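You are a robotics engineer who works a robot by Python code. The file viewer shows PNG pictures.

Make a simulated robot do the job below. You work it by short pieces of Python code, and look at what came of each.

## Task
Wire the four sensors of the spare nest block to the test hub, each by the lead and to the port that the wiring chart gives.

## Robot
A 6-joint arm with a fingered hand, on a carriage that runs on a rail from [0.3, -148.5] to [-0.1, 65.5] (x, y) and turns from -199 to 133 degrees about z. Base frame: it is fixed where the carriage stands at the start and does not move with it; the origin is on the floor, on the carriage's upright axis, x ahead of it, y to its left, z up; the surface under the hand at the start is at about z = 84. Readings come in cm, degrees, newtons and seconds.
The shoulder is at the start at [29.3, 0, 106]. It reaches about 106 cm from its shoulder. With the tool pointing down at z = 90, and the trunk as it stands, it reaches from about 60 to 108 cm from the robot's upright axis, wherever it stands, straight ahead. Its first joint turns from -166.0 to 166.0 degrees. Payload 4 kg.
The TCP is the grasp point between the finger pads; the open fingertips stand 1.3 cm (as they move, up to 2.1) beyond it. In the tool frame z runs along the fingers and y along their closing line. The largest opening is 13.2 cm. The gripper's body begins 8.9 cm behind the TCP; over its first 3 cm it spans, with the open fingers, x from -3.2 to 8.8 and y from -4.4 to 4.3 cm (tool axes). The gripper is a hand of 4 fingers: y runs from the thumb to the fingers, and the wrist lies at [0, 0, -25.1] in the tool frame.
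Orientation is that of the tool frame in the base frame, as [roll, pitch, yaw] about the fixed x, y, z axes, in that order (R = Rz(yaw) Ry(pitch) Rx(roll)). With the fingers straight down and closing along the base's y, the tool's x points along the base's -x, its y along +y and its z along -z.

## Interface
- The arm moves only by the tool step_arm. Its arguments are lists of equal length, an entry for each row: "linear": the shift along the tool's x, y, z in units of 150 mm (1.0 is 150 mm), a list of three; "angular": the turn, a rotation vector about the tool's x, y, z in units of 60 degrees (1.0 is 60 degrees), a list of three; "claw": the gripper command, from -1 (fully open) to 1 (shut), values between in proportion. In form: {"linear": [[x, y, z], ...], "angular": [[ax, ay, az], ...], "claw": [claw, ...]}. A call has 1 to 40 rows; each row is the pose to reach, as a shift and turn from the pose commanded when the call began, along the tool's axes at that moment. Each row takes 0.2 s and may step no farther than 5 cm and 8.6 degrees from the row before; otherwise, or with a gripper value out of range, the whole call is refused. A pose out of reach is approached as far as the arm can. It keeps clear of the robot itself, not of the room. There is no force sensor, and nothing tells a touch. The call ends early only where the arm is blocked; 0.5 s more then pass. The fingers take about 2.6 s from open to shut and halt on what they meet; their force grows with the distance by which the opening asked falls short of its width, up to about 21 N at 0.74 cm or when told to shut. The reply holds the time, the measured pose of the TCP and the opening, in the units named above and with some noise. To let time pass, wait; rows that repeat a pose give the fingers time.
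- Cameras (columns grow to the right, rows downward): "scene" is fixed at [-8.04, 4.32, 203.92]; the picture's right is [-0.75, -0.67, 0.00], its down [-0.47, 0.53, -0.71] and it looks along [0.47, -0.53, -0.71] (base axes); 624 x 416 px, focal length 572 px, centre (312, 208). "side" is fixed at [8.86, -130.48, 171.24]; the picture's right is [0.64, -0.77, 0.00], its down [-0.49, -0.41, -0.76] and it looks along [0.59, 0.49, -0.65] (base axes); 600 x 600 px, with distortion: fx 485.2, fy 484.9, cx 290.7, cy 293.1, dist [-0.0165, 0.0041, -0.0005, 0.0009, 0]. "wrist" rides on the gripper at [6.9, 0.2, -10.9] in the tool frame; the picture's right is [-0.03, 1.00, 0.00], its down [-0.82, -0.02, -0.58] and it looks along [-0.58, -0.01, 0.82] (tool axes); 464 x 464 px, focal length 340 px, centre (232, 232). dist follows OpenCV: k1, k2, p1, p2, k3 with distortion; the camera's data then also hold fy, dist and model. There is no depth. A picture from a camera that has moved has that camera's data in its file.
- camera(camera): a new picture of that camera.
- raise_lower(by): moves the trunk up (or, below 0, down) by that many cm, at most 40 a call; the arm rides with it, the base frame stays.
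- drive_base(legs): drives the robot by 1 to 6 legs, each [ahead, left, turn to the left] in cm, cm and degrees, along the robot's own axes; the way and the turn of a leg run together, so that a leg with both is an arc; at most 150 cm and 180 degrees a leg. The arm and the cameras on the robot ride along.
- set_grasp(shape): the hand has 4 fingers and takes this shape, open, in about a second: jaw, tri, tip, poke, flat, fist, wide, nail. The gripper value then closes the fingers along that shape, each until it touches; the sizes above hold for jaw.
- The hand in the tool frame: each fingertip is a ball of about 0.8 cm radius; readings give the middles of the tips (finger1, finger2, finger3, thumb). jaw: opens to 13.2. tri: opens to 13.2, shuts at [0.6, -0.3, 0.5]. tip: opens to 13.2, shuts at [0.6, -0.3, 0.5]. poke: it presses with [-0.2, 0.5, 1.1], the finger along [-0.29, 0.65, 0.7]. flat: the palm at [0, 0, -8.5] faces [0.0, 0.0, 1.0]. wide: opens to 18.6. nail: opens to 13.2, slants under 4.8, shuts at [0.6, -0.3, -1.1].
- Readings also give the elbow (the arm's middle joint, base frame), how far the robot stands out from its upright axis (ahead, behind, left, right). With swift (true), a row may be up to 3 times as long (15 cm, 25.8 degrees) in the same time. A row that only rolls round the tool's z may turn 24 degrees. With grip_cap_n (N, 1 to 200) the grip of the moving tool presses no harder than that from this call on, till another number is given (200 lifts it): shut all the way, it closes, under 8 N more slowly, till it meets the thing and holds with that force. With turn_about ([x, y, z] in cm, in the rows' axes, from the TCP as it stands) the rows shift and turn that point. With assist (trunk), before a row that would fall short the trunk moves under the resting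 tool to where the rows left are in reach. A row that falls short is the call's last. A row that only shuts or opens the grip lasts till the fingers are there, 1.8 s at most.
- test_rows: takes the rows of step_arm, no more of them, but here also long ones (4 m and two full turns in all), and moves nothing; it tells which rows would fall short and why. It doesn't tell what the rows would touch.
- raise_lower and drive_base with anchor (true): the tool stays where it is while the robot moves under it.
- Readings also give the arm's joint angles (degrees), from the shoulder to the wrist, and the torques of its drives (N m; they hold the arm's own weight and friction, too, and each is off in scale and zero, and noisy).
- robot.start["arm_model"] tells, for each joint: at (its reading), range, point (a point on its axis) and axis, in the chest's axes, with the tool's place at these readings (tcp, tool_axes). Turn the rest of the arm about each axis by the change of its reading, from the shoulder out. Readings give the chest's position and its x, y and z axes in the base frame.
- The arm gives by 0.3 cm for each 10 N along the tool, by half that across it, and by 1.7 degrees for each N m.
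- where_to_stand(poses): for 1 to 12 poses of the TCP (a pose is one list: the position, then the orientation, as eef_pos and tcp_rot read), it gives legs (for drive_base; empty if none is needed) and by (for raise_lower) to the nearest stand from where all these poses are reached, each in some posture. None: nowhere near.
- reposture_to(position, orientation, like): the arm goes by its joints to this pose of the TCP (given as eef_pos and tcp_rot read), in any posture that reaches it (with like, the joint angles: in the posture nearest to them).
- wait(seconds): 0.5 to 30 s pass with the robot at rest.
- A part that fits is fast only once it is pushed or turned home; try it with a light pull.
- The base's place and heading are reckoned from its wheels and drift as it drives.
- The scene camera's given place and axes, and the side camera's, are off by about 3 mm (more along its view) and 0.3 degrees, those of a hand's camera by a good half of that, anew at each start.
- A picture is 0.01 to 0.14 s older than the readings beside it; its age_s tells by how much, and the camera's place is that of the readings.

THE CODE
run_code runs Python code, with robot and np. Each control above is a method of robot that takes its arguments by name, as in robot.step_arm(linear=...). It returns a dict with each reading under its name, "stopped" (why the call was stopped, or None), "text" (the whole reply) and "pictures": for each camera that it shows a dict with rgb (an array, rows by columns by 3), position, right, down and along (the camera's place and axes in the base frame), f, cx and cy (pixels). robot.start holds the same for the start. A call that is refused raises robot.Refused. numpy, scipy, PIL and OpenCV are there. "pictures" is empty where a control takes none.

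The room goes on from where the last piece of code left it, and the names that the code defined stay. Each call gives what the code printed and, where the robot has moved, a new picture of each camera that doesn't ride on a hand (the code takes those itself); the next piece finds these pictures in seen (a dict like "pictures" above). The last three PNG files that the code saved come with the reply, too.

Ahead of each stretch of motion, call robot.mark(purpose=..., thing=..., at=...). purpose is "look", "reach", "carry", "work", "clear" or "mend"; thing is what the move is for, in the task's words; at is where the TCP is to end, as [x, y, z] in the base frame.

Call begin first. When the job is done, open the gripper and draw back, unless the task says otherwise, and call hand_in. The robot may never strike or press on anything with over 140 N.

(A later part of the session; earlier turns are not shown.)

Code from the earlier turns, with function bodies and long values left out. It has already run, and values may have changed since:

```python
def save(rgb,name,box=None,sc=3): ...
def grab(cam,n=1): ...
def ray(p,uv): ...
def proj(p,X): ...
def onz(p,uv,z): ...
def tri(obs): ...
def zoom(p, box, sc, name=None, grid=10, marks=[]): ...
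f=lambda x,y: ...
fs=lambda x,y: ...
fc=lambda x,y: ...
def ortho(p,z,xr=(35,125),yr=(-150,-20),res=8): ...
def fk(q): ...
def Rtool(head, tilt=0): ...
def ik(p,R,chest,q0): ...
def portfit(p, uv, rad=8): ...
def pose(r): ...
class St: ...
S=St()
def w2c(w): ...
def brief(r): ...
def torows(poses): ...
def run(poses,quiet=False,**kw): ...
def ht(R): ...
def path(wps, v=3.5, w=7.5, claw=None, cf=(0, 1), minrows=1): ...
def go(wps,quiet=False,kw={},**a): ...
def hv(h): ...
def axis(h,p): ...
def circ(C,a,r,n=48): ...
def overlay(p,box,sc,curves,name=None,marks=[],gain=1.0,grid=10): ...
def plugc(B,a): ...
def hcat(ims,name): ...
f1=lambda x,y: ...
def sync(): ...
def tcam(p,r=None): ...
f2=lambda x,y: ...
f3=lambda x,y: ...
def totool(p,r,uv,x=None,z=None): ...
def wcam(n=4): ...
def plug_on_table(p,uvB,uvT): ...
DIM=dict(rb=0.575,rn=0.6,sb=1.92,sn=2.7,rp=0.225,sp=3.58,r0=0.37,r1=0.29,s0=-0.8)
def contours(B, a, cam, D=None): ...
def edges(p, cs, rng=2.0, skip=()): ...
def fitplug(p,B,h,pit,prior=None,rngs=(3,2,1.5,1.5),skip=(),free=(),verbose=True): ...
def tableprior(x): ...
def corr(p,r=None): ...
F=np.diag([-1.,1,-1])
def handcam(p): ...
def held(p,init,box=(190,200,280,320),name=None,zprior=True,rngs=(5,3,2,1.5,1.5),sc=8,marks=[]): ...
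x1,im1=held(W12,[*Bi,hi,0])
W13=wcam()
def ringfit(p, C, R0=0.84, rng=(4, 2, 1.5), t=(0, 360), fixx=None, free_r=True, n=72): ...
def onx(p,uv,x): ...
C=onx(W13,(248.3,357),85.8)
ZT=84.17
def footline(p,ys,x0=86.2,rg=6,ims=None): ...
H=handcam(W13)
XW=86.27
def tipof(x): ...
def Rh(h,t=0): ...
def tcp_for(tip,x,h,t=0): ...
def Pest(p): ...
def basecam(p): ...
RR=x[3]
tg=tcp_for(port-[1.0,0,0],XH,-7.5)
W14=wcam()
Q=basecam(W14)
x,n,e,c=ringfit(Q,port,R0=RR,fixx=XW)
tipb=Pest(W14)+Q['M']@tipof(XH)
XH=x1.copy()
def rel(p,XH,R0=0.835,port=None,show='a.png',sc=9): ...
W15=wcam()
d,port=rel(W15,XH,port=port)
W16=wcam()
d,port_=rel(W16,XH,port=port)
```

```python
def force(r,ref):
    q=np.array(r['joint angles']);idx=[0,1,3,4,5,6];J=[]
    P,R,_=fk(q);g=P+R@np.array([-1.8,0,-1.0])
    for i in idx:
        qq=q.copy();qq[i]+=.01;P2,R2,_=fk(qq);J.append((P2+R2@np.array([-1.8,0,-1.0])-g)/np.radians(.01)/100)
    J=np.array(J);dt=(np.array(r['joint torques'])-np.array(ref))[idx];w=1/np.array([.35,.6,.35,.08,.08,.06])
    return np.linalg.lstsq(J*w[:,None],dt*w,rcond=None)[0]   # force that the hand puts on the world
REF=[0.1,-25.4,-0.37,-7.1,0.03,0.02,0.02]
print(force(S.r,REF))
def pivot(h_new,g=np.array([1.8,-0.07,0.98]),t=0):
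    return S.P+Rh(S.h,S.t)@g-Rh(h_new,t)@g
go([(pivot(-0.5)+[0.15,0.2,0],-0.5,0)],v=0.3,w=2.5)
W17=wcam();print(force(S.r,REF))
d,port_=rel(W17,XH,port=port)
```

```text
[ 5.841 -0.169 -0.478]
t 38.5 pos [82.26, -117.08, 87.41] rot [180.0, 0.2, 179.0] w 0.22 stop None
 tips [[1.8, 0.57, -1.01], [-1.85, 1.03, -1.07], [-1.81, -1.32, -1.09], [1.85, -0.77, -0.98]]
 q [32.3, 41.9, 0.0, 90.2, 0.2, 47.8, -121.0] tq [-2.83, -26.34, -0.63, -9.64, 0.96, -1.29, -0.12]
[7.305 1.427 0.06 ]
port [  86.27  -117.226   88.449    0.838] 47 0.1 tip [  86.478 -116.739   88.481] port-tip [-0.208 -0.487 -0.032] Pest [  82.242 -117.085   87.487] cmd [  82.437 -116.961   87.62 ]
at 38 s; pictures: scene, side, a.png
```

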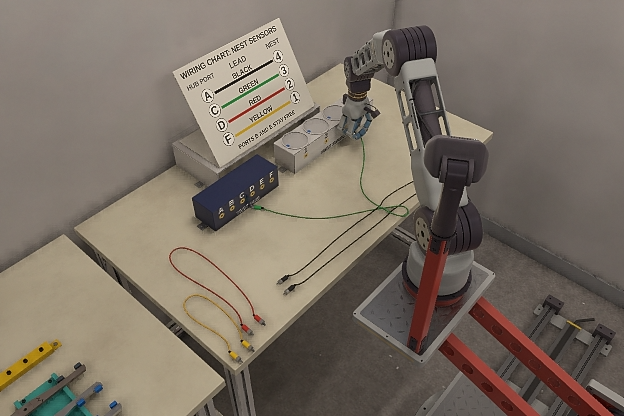

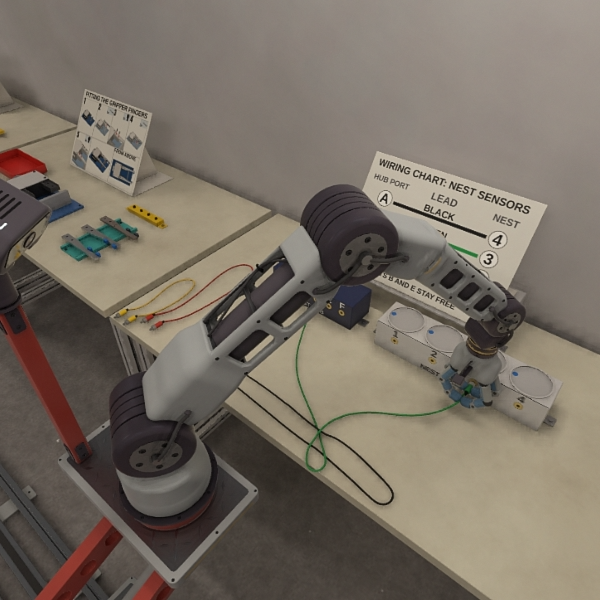

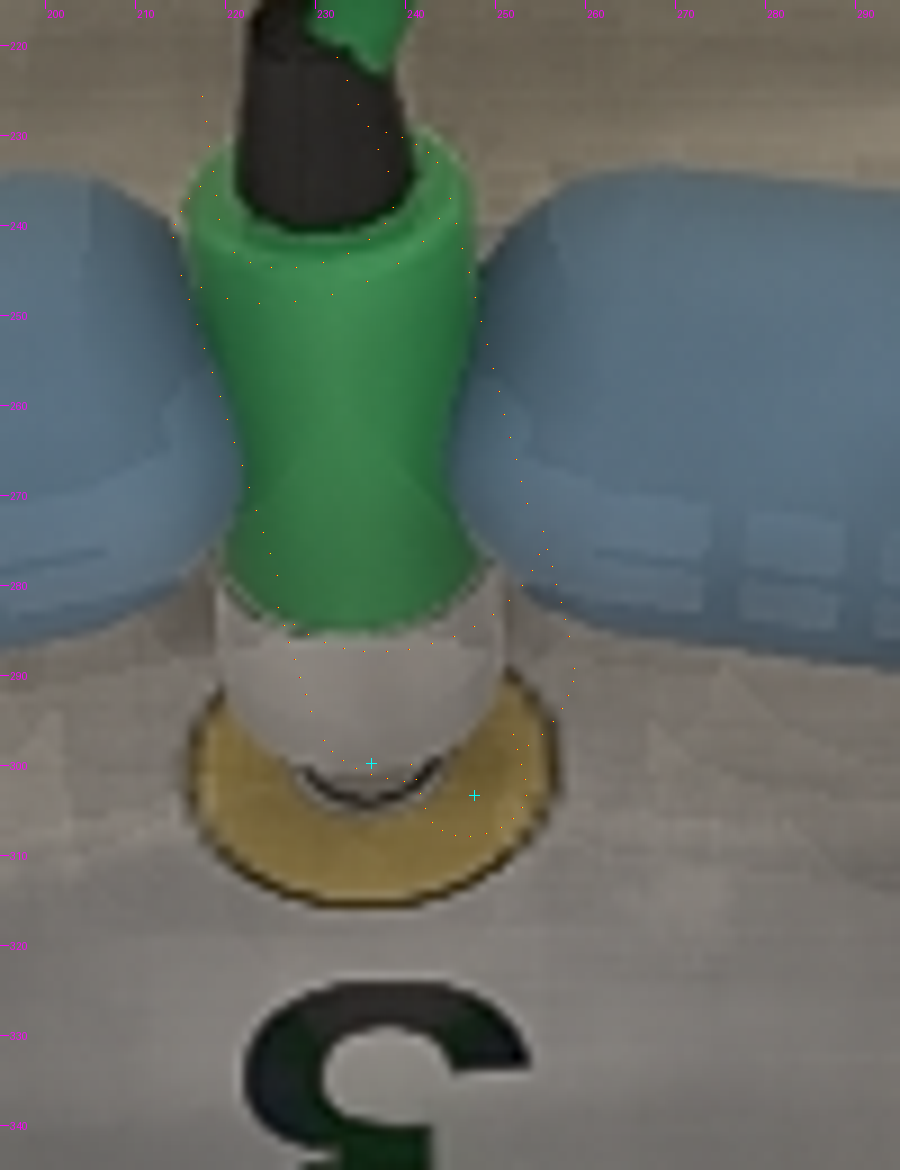

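```python
def held2(p,init,skip=('tip','pin'),rngs=(4,3,2,1.5,1.5),name='a.png',zp=6,box=(195,205,295,335),sc=9):
    H=handcam(p);zt=-np.mean([S.r['fingertips'][1][2],S.r['fingertips'][2][2]])
    def pr(x):
        a=axis(x[3],x[4]);g=x[:3]+a*(1.8-x[0])/a[0];return [(g[2]-(zt-0.12))*zp]
    x,cs,E=fitplug(H,np.array(init[:3]),init[3],init[4],pr,rngs=rngs,skip=skip)
    a=axis(x[3],x[4]);tip=tipof(x);print(' tip',tip,'grip',x[:3]+a*(1.8-x[0])/a[0],'tip px',proj(H,tip))
    return x,overlay(H,box,sc,cs,name,gain=1.3)
xa,ia=held2(W16,XH,sc=7);xb,ib=held2(W17,[0.65,-0.1,0.92,2,0],sc=7);hcat([ia,ib],'a.png')
for p,x in((W16,xa),(W17,xb)):
    Q=basecam(p);print(Pest(p)+Q['M']@tipof(x),Q['M']@axis(x[3],x[4]))
```

```text
fit n 81 rms 0.61 [ 0.822 -0.309  0.814 12.118  2.175]
 tip [4.29  0.435 0.948] grip [ 1.8   -0.099  0.852] tip px [248.175 303.791]
fit n 83 rms 0.69 [ 0.764 -0.198  0.77   2.048  3.496]
 tip [ 4.305 -0.072  0.986] grip [ 1.8   -0.161  0.833] tip px [236.464 304.899]
[  86.504 -117.272   88.472] [0.997 0.073 0.038]
[  86.543 -117.228   88.485] [0.998 0.019 0.064]
at 38 s; pictures: a.png
```

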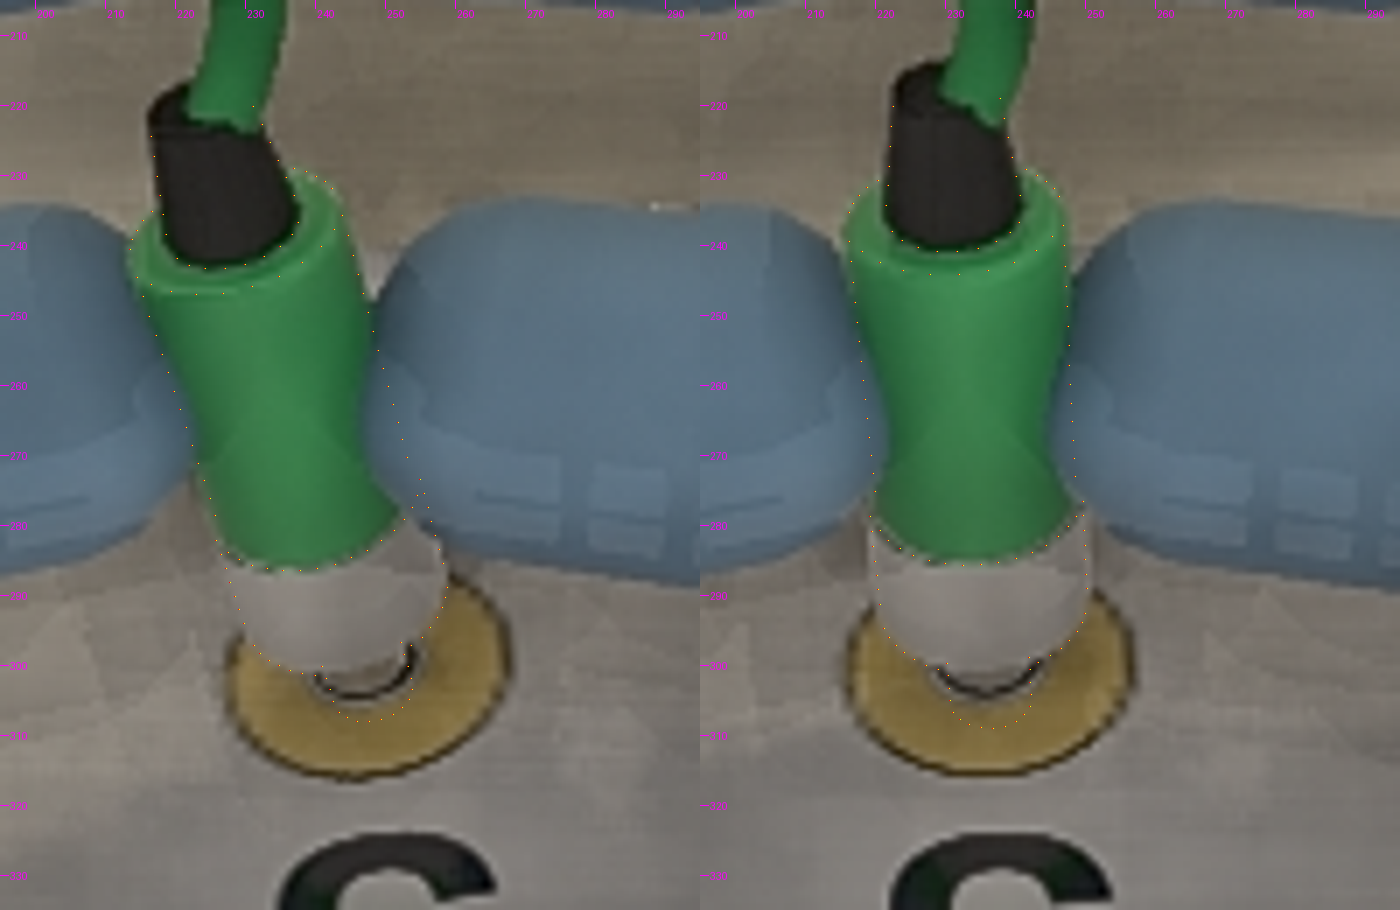

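```python
p=S.P.copy()
r=run([(p+[0,0,.1],S.R,1.0),(p+[0.1,0,.15],S.R,1.0),(p+[0.25,0,.15],S.R,1.0),(p+[0.4,0,.15],S.R,1.0)],grip_cap_n=14)
W18=wcam();print(force(S.r,REF))
xb,ib=held2(W18,xb)
Q=basecam(W18);print(Pest(W18)+Q['M']@tipof(xb),Q['M']@axis(xb[3],xb[4]),Pest(W18),S.P)
```

```text
t 39.6 pos [82.6, -117.14, 87.77] rot [180.0, 0.2, 179.1] w 0.16 stop None
 tips [[1.79, 0.64, -1.11], [-1.78, 1.03, -1.2], [-1.82, -1.19, -1.09], [1.85, -0.77, -0.98]]
 q [32.1, 42.2, 0.0, 89.4, 0.2, 48.3, -120.9] tq [-3.47, -26.49, -0.42, -10.41, 0.88, -1.73, 0.03]
[ 8.904  0.475 -0.27 ]
fit n 79 rms 0.74 [ 0.661 -0.18   0.948  1.597 -0.674]
 tip [ 4.209 -0.081  0.906] grip [ 1.8   -0.148  0.935] tip px [236.191 301.977]
[  86.777 -117.297   88.646] [ 1.     0.013 -0.009] [  82.573 -117.154   87.727] [  82.837 -116.961   87.77 ]
at 40 s; pictures: scene, side, a.png
```

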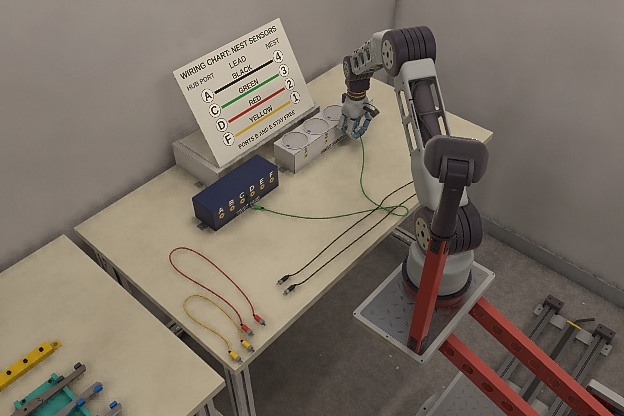

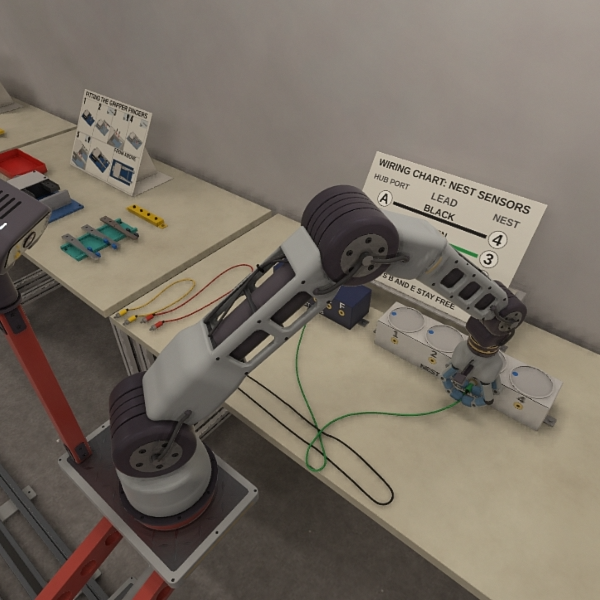

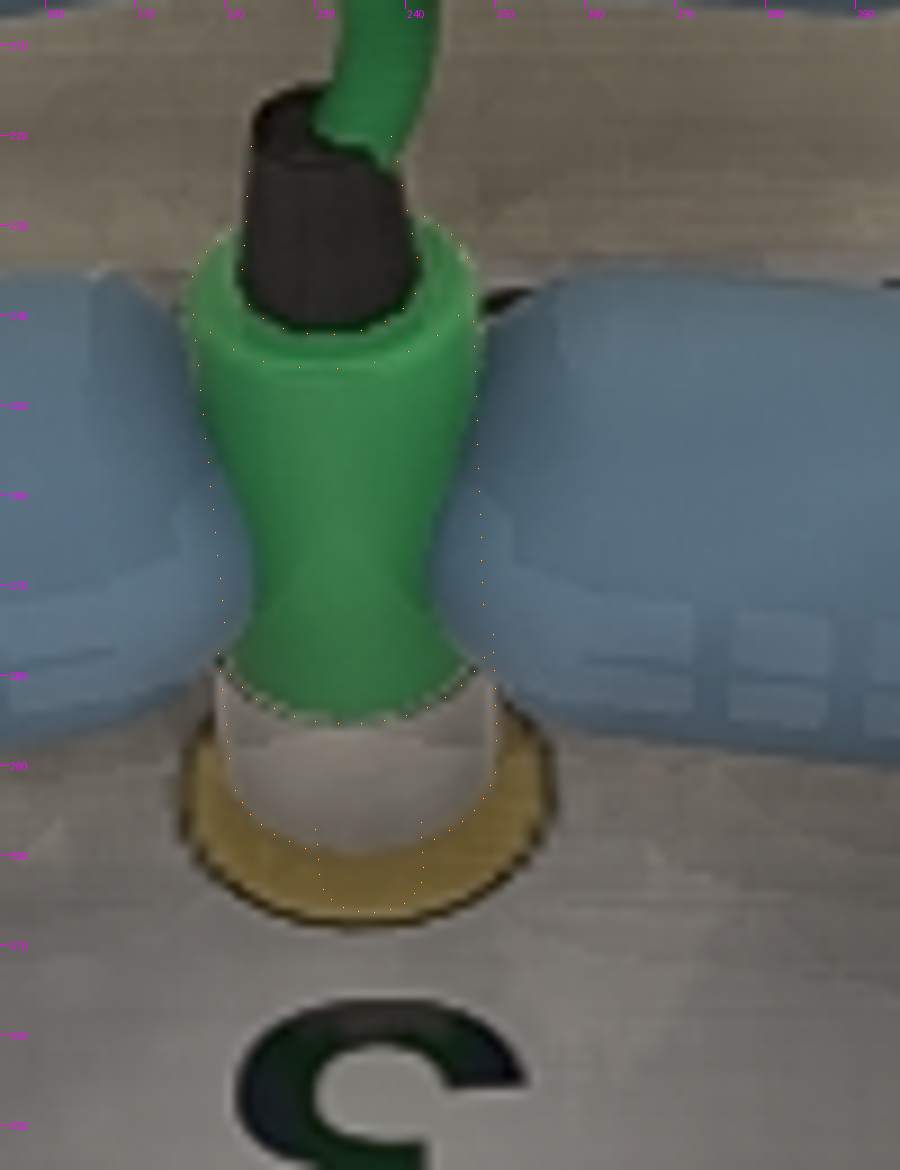

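```python
def gap(p,x,port):
    # gap between the plug's collar and the ring, from the rim of each in the picture
    Q=basecam(p);H=handcam(p);a=axis(x[3],x[4])
    rf,n,e,c=ringfit(Q,port,R0=0.833,fixx=XW,free_r=False,t=(15,165),n=40)
    o,d=ray(H,proj(Q,rf[:3]));N=x[:3]+a*DIM['sn']
    t=np.linalg.lstsq(np.c_[a,-d],o-N,rcond=None)[0]
    print('gap',t[0].round(3),'ring',rf[:3],n,round(e,2));return t[0]
gap(W18,xb,port)
p=S.P.copy()
r=run([(p+[0.15,0,0],S.R,1.0),(p+[0.3,0,0],S.R,1.0),(p+[0.45,0,0],S.R,1.0)])
W19=wcam();print(force(S.r,REF))
xb,ib=held2(W19,xb);gap(W19,xb,port)
Q=basecam(W19);print(Pest(W19)+Q['M']@tipof(xb),Q['M']@axis(xb[3],xb[4]),Pest(W19),S.P)
```

```text
gap 0.209 ring [  86.27  -117.305   88.579] 40 0.07
t 40.6 pos [82.88, -117.05, 87.53] rot [180.0, 0.1, 179.1] w 0.16 stop None
 tips [[1.79, 0.64, -1.11], [-1.78, 1.03, -1.2], [-1.82, -1.19, -1.09], [1.85, -0.77, -0.98]]
 q [32.0, 42.5, 0.0, 88.7, 0.2, 48.7, -120.8] tq [-3.86, -27.34, -0.32, -12.67, 1.16, -2.95, -0.04]
[13.776 -1.201 -0.292]
fit n 80 rms 0.74 [ 0.565 -0.166  0.994  1.621 -0.32 ]
 tip [ 4.114 -0.066  0.974] grip [ 1.8   -0.131  0.987] tip px [236.518 301.601]
gap 0.026 ring [  86.27  -117.254   88.526] 40 0.08
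[  86.94  -117.253   88.618] [ 1.     0.013 -0.005] [  82.828 -117.124   87.641] [  83.287 -116.961   87.77 ]
at 41 s; pictures: scene, side, a.png
```

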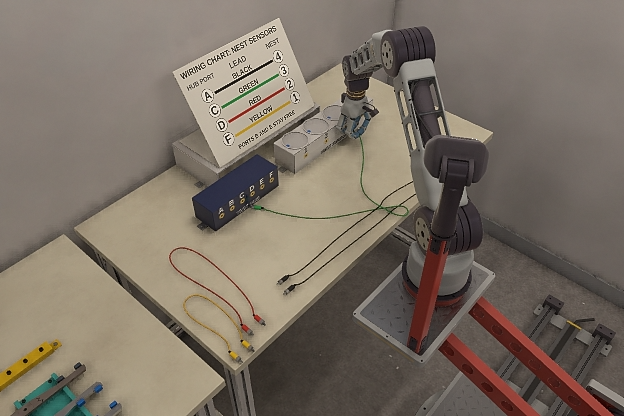

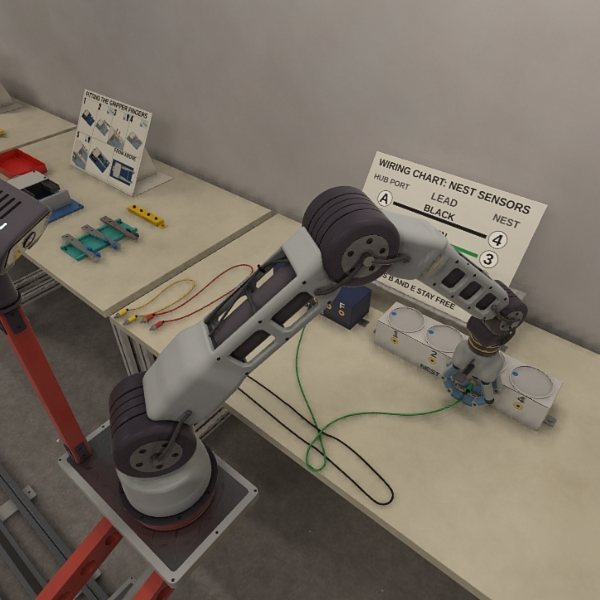

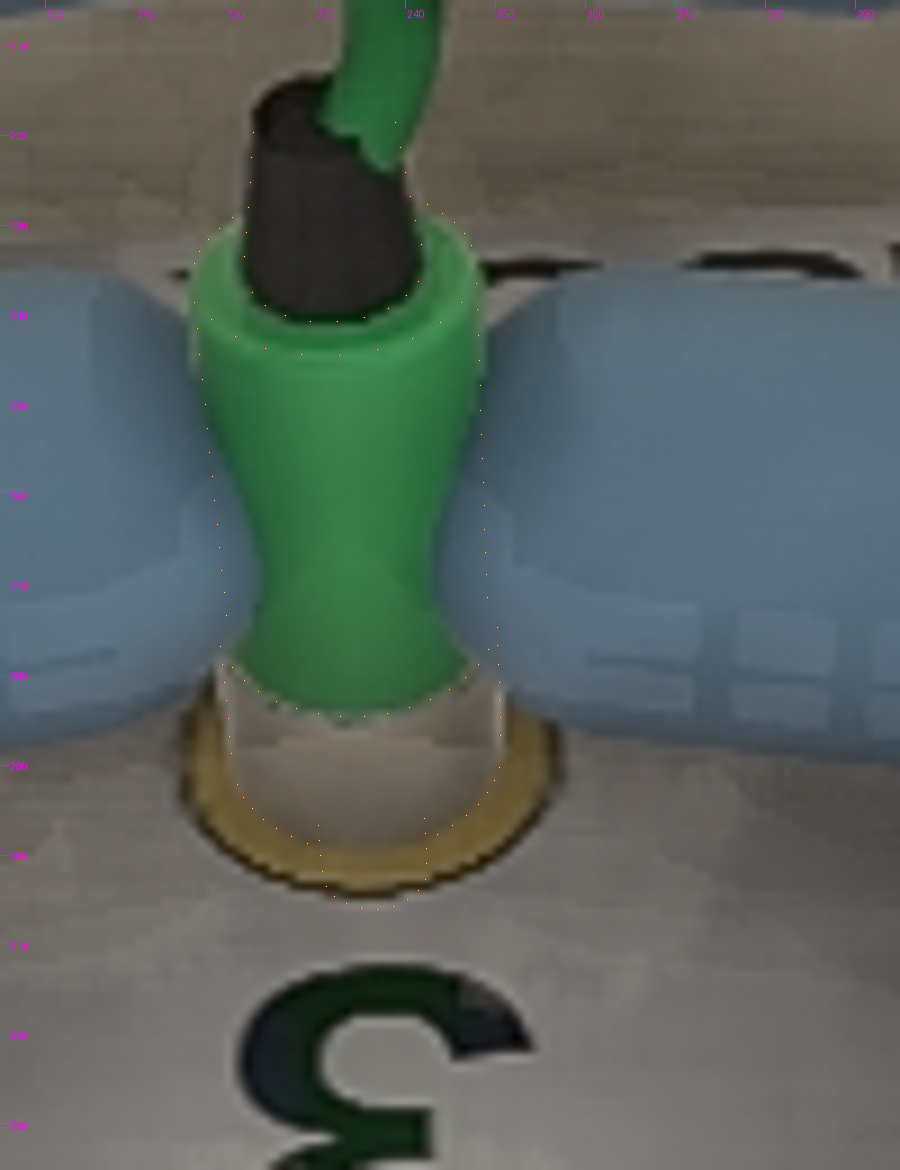

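```python
p=S.P.copy()
r=run([(p+[0.15,0,0],S.R,1.0)])
W20=wcam();print(force(S.r,REF))
xb,ia=held2(W20,xb,sc=7);gap(W20,xb,port);print(Pest(W20),S.P)
p=S.P.copy();xe=Pest(W20)[0]-0.12
robot.mark(purpose='work',thing='light pull on the green plug in nest 3',at=[xe,p[1],p[2]])
r=run([(p+[(xe-p[0])*k,0,0],S.R,1.0) for k in(.5,.85,1)])
W21=wcam();print(force(S.r,REF))
xb,ib=held2(W21,xb,sc=7);gap(W21,xb,port);print(Pest(W21),S.P);hcat([ia,ib],'a.png')
```

```text
t 41.1 pos [82.92, -117.01, 87.49] rot [180.0, 0.1, 179.1] w 0.16 stop None
 tips [[1.85, 0.51, -1.03], [-1.78, 1.03, -1.2], [-1.82, -1.19, -1.09], [1.85, -0.77, -0.98]]
 q [32.0, 42.6, 0.0, 88.7, 0.2, 48.6, -120.8] tq [-5.32, -27.92, -0.45, -12.85, 1.62, -3.52, -0.03]
[17.004 -0.277 -1.206]
fit n 75 rms 0.61 [ 0.508 -0.163  1.048  1.561 -0.942]
 tip [ 4.056 -0.066  0.99 ] grip [ 1.8   -0.128  1.027] tip px [236.477 300.947]
gap 0.038 ring [  86.27  -117.223   88.501] 37 0.08
[  82.868 -117.089   87.596] [  83.437 -116.961   87.77 ]
t 41.9 pos [82.8, -117.11, 87.66] rot [-179.9, 0.3, 179.1] w 0.15 stop None
 tips [[1.85, 0.51, -1.03], [-1.78, 1.03, -1.2], [-1.82, -1.19, -1.09], [1.85, -0.77, -0.98]]
 q [32.1, 42.2, 0.0, 89.3, 0.2, 48.2, -120.8] tq [-0.54, -25.57, -0.5, -6.86, 0.05, 0.52, -0.02]
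[-1.499  1.53   1.366]
fit n 75 rms 0.67 [ 0.582 -0.162  1.042  0.82  -0.301]
 tip [ 4.132 -0.111  1.023] grip [ 1.8   -0.145  1.035] tip px [235.468 302.768]
gap 0.02 ring [  86.27  -117.341   88.569] 40 0.09
[  82.767 -117.174   87.673] [  82.748 -116.961   87.77 ]
at 42 s; pictures: scene, side, a.png
```

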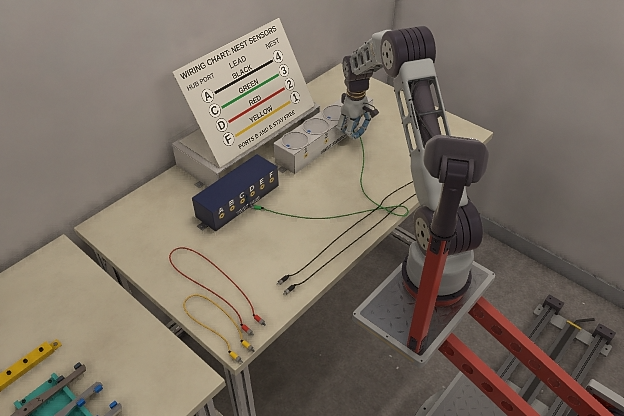

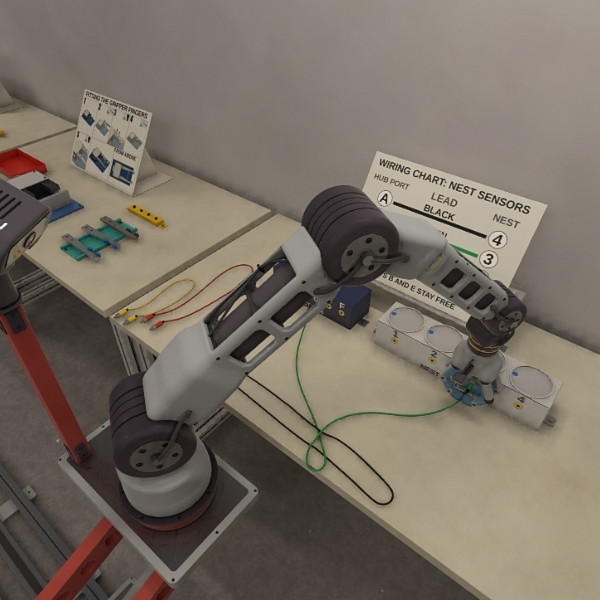

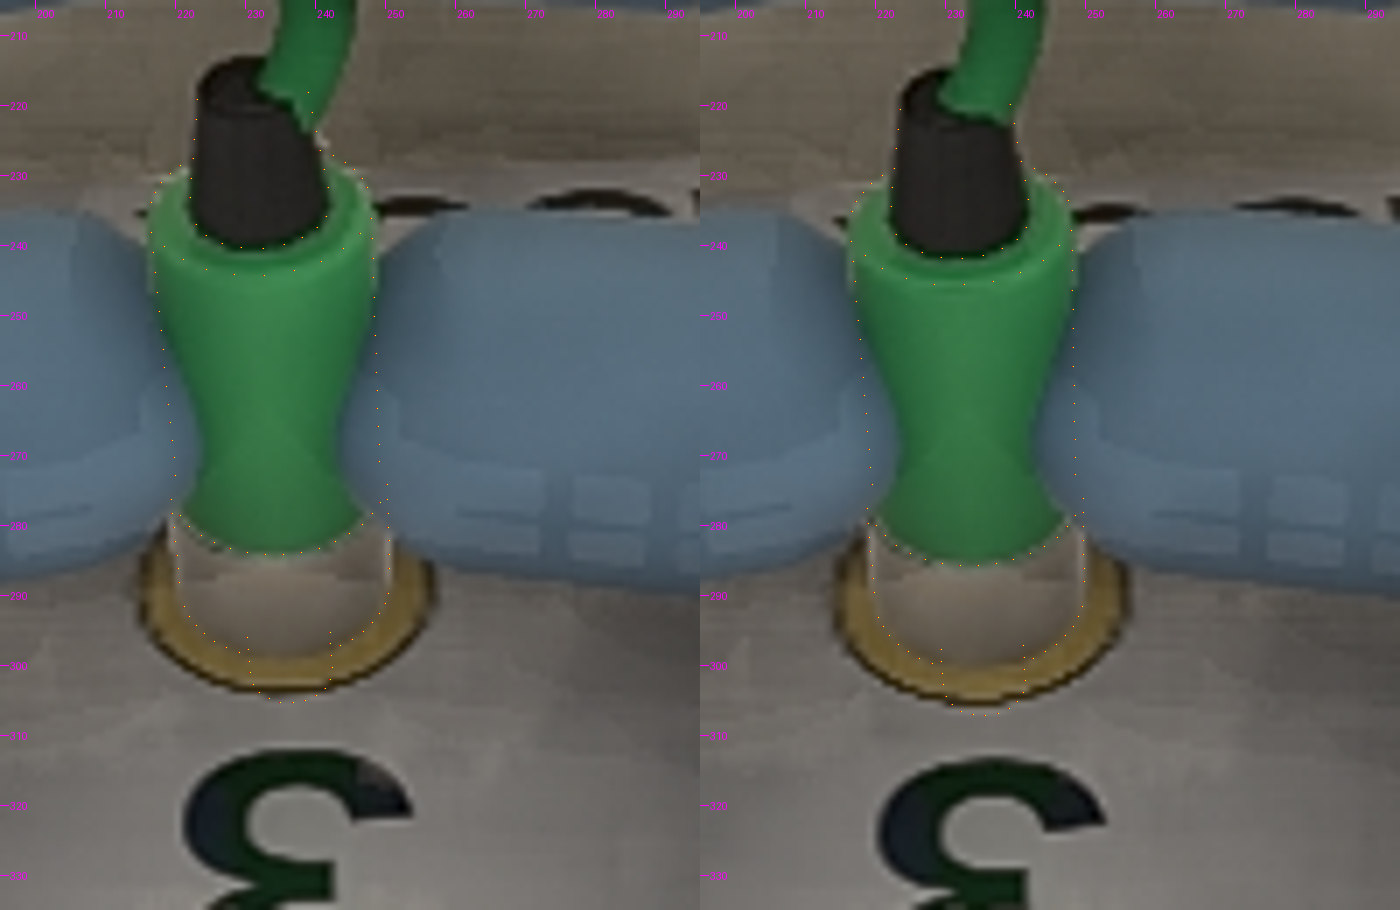

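```python
XW=86.15
PORT={'3':np.array([86.15,-117.25,88.68])}
robot.mark(purpose='clear',thing='green plug in nest 3',at=[81.5,-116,93])
c=w2c(2.8);p=S.P.copy()
run([(p,S.R,c)],grip_cap_n=5)
sync()
robot.mark(purpose='mend',thing='green lead, plug at the foot of the hub',at=[79.5,-76.2,87.0])
go([(S.P+[-0.3,0,2.5],0,0),(np.array([79.5,-109,94.]),3,0),(np.array([79,-85,93.]),17,0),(np.array([79.3,-76.2,87.0]),22,0)],v=3.5)
W22=wcam()
zoom(W22,(0,0,464,464),2,'a.png',grid=50)
SD1=grab('side',6);zoom(SD1,(420,350,540,430),8,'b.png')
```

```text
t 43.0 pos [82.75, -117.07, 87.64] rot [180.0, 0.3, 179.2] w 2.83 stop None
 tips [[1.83, 2.23, -1.1], [-1.76, 2.15, -0.99], [-1.83, -2.23, -1.14], [1.75, -2.17, -1.09]]
 q [32.0, 42.3, 0.0, 89.3, 0.1, 48.3, -120.9] tq [0.11, -26.05, -0.28, -7.02, -0.01, -0.05, -0.02]
t 46.4 pos [79.35, -76.25, 87.03] rot [-179.9, 0.1, -158.2] w 2.8 stop None
 tips [[1.83, 2.23, -1.1], [-1.76, 2.15, -0.99], [-1.83, -2.23, -1.14], [1.75, -2.17, -1.09]]
 q [-8.9, 31.0, 0.0, 113.1, -0.2, 35.8, -102.1] tq [0.4, -21.0, -0.2, -5.99, 0.03, -0.11, -0.05]
at 46 s; pictures: scene, side, a.png, b.png
```

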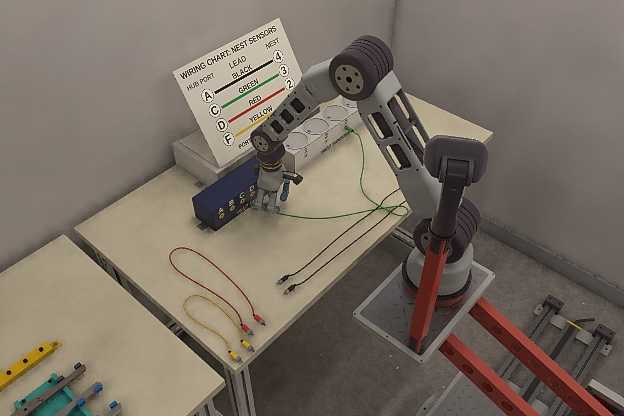

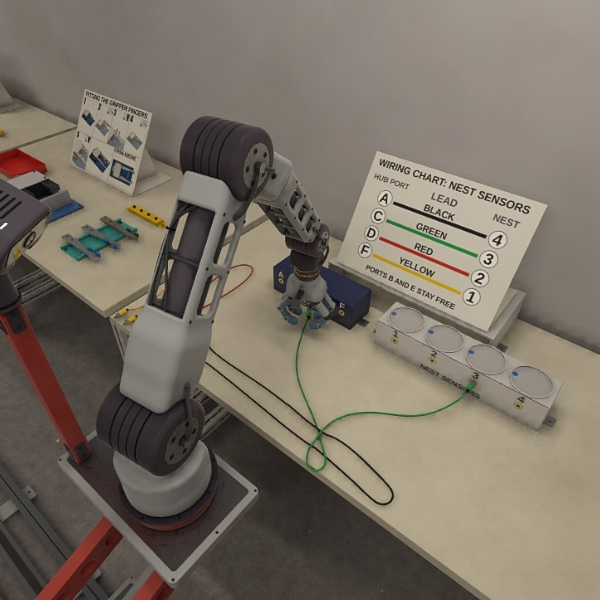

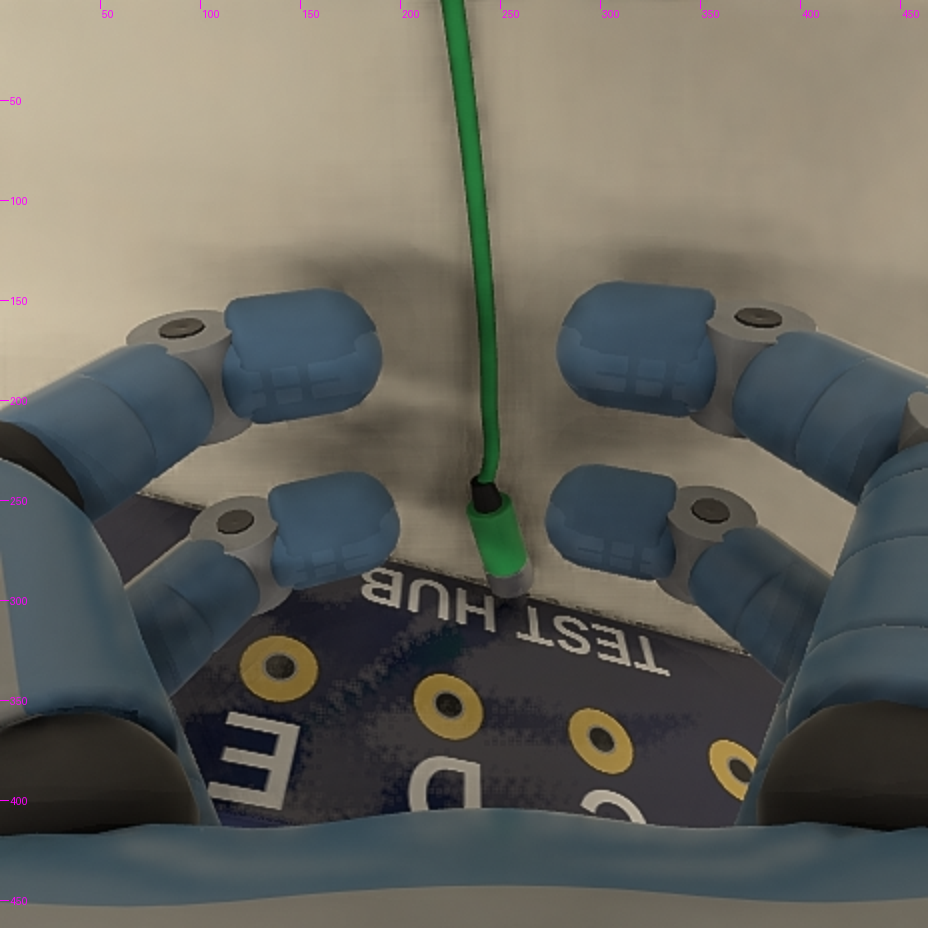

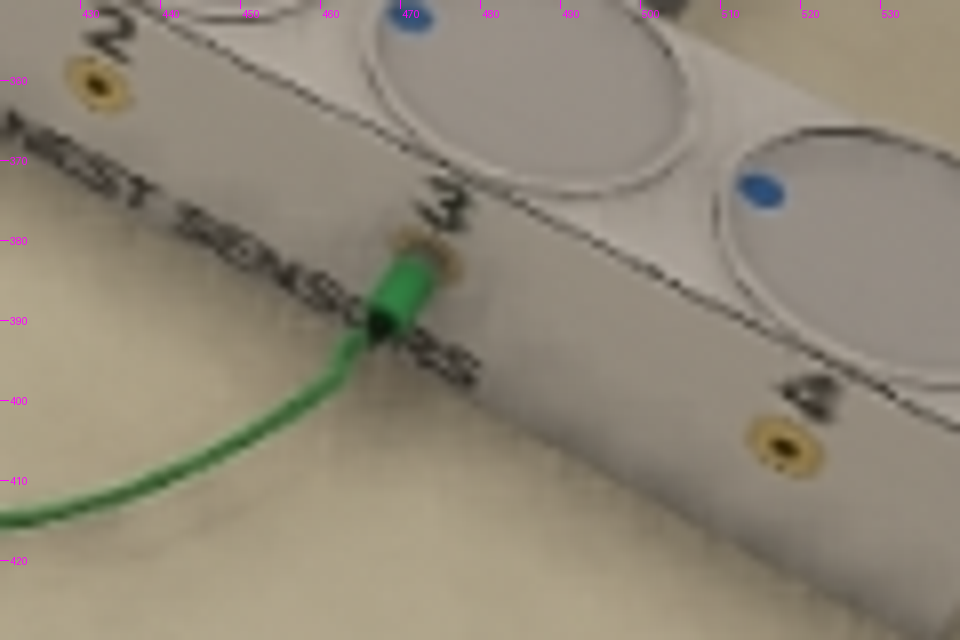

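```python
ZP=84.78
Q=basecam(W22)
B,hg=plug_on_table(Q,(244.3,254),(258,298))
x,cs,E=fitplug(Q,B,hg,0,tableprior,rngs=(4,3,2,1.5),skip=('tip','pin'))
overlay(Q,(200,200,300,320),8,cs,'a.png',gain=1.4);print('tip',tipof(x))
for uv in((245,230),(245.5,210),(244,170),(241,120),(233,50)): print(onz(Q,uv,ZT+.25))
for k,uv in(('E',(139.5,334)),('D',(224,353)),('C',(300.5,370))):
    for xw in (86.15,86.35):
        rf,n,e,c=ringfit(Q,onx(Q,uv,xw),fixx=xw);print(k,rf,n,round(e,2))
for uv in((80,248),(205,281),(300,305),(360,322)): print(onz(Q,uv,ZT))
```

```text
B [ 83.049 -74.411  84.78 ] len 3.27 head 35.1
fit n 108 rms 0.52 [ 82.944 -74.462  84.778  34.697   0.616]
tip [ 85.863 -72.441  84.817]
[ 81.891 -74.821  84.42 ]
[ 80.808 -75.224  84.42 ]
[ 78.919 -76.044  84.42 ]
[ 76.934 -76.954  84.42 ]
[ 74.706 -78.126  84.42 ]
E [ 86.15  -78.274  88.463   0.855] 72 0.08
E [ 86.35  -78.267  88.315   0.868] 72 0.08
D [ 86.15  -74.296  88.452   0.856] 72 0.07
D [ 86.35  -74.229  88.304   0.869] 72 0.07
C [ 86.15  -70.33   88.45    0.859] 72 0.08
C [ 86.35  -70.201  88.302   0.872] 72 0.08
[ 86.127 -82.4    84.17 ]
[ 86.089 -75.567  84.17 ]
[ 85.973 -69.686  84.17 ]
[ 86.04  -65.513  84.17 ]
at 46 s; pictures: a.png
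```

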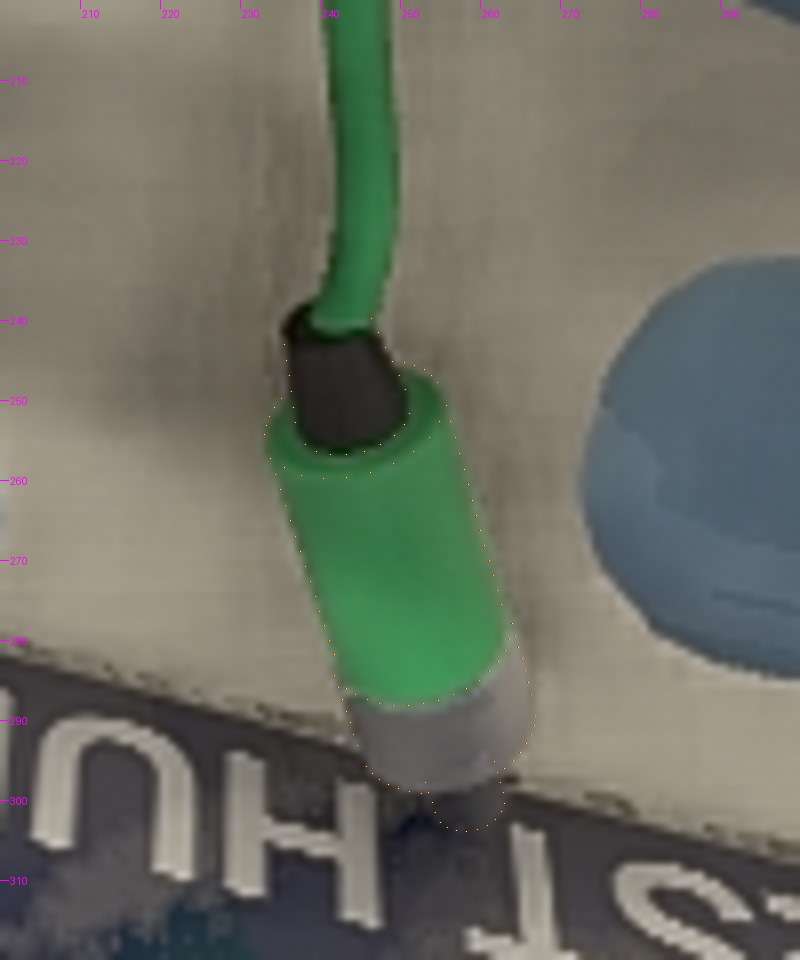

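```python
S.P=Pest(W22)
B=x[:3].copy();hp=x[3];hg=12
tg=B+hv(hp)*0.8-hv(hg)*1.8
robot.mark(purpose='mend',thing='green lead, plug at the foot of the hub',at=[tg[0],tg[1],83.8])
go([(np.array([tg[0]-0.15,tg[1],85.3]),hg,0),(np.array([tg[0]-0.05,tg[1],83.78]),hg,0)],claw=w2c(2.3),v=1.0,w=4,cf=(0,.5))
W23=wcam();Q=basecam(W23)
overlay(Q,(110,110,360,340),4,[c for _,c in contours(B,hv(hp),Q)],'a.png');print(Pest(W23),S.P)
```

```text
t 48.1 pos [81.81, -74.47, 83.84] rot [-179.8, -0.1, -167.9] w 2.24 stop None
 tips [[1.81, 1.86, -1.13], [-1.76, 1.94, -1.16], [-1.79, -1.9, -1.06], [1.76, -1.99, -1.16]]
 q [-10.6, 36.7, 0.0, 108.7, -0.3, 34.8, -90.7] tq [0.2, -22.05, -0.24, -5.83, 0.03, -0.06, -0.01]
[ 81.774 -74.38   83.809] [ 81.791 -74.381  83.78 ]
at 48 s; pictures: scene, side, a.png
```

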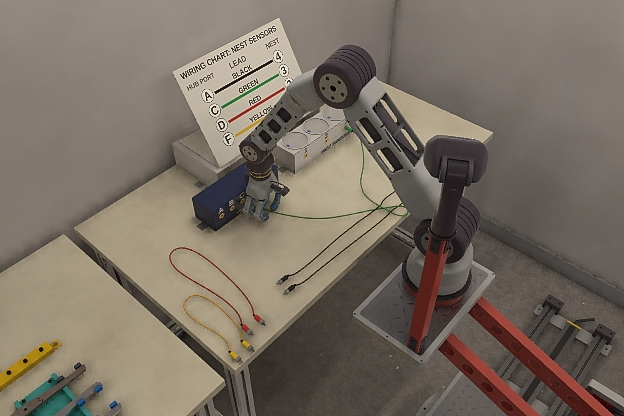

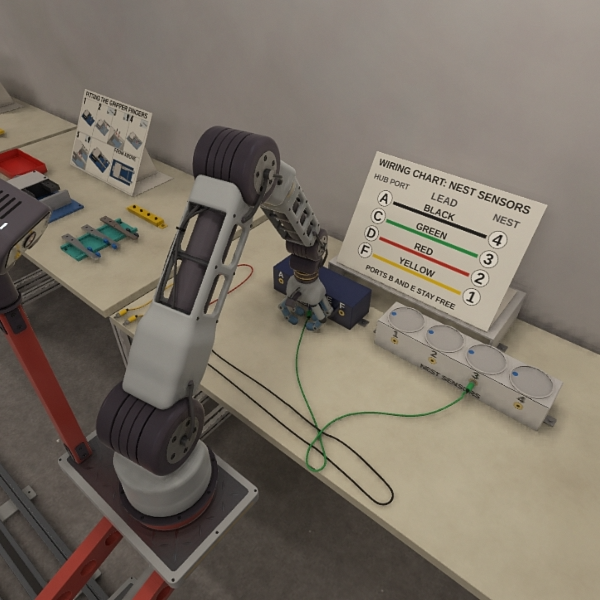

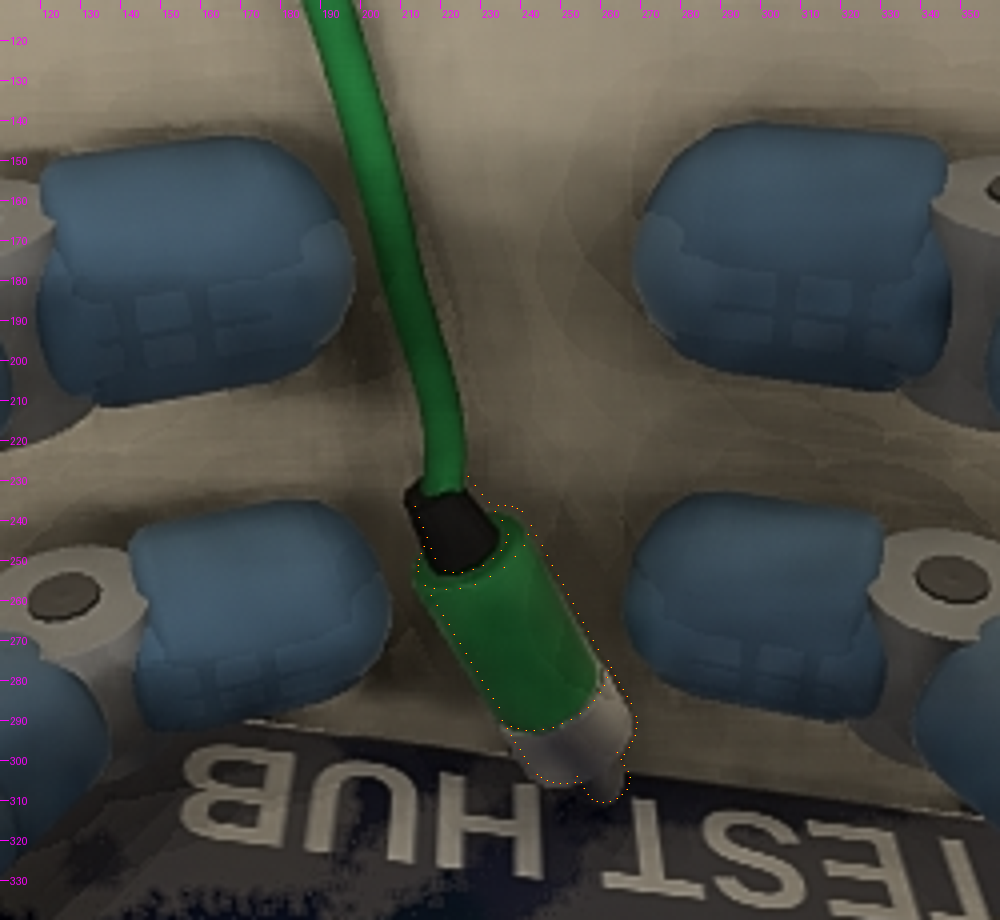

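```python
p=S.P+[0,0,-0.08]
r=run([(p,S.R,1.0),(p,S.R,1.0)],grip_cap_n=5)
W24=wcam()
overlay(W24,(110,110,360,340),4,[],'a.png')
```

```text
t 49.7 pos [81.81, -74.45, 83.8] rot [-179.8, -0.1, -167.8] w 0.28 stop None
 tips [[1.77, 0.52, -0.98], [-1.8, 1.39, -1.09], [-1.87, -1.09, -1.15], [1.84, -0.88, -1.05]]
 q [-10.6, 36.7, 0.0, 108.6, -0.3, 34.8, -90.7] tq [0.45, -21.59, -0.27, -5.18, -0.03, -0.29, -0.03]
at 50 s; pictures: scene, side, a.png
```

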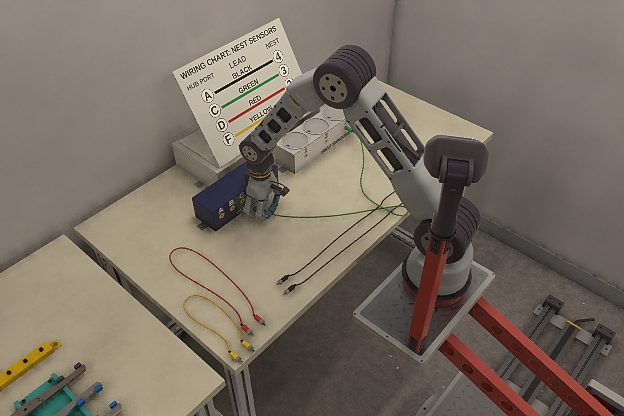

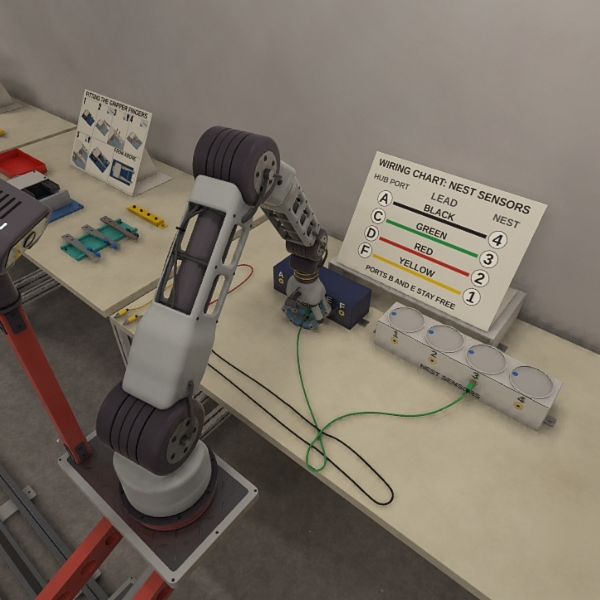

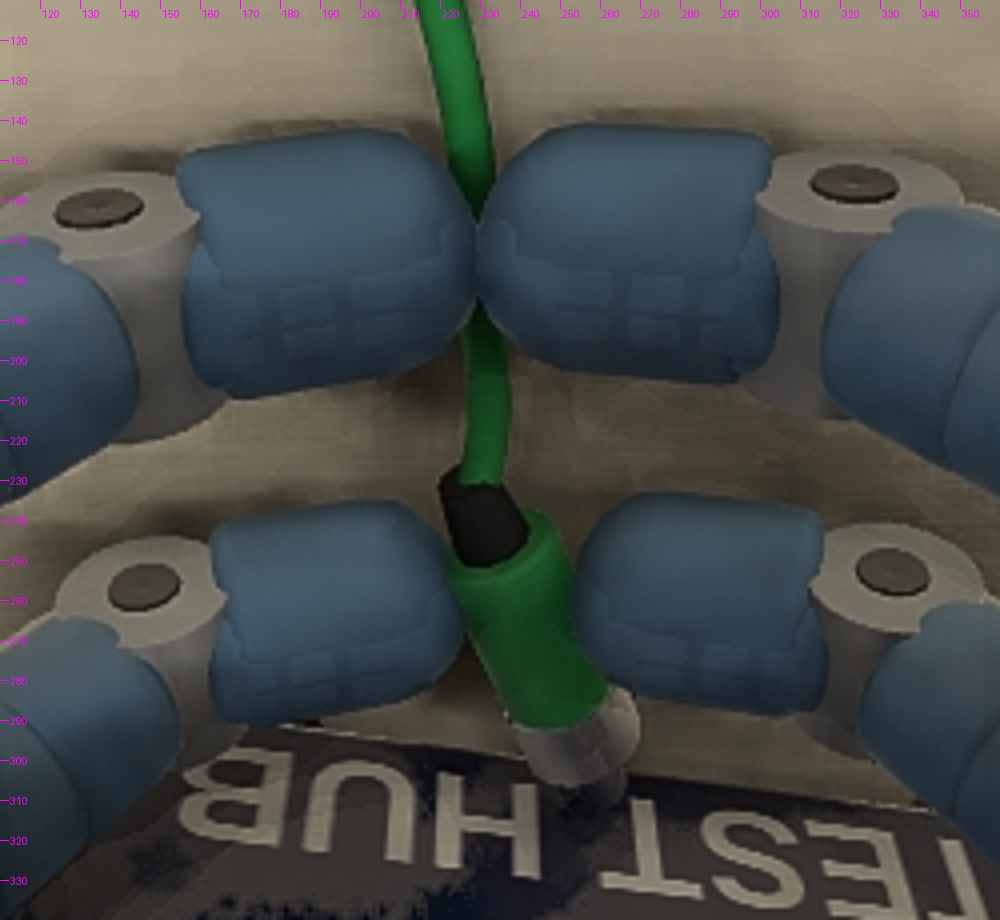

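```python
robot.mark(purpose='carry',thing='green lead, plug for port C',at=[80.3,-69.8,87.6])
go([(S.P+[-1.0,0,0.5],hg,0),(S.P+[-3.2,0.6,1.6],8,0)],v=0.9)
W25=wcam()
H=handcam(W25)
Bi=onz(H,(235,246),0.95);Ti=onz(H,(261,307),0.95);hi=np.degrees(np.arctan2(*(Ti-Bi)[1::-1]))
XH,im=held(W25,[*Bi,hi,0],name='a.png')
```

```text
t 51.2 pos [78.71, -73.87, 85.33] rot [179.8, -0.1, -172.0] w 0.27 stop None
 tips [[1.77, 0.52, -0.98], [-1.8, 1.39, -1.09], [-1.87, -1.09, -1.15], [1.84, -0.88, -1.05]]
 q [-11.7, 32.5, 0.0, 113.9, 0.3, 33.6, -86.0] tq [0.37, -21.04, -0.3, -5.59, 0.05, 0.07, -0.02]
fit n 96 rms 0.43 [ 1.094 -0.094  0.95  15.662  0.182]
 tip [4.512 0.864 0.961] grip [1.8   0.104 0.953] tip px [258.033 307.377]
at 51 s; pictures: scene, side, a.png
```

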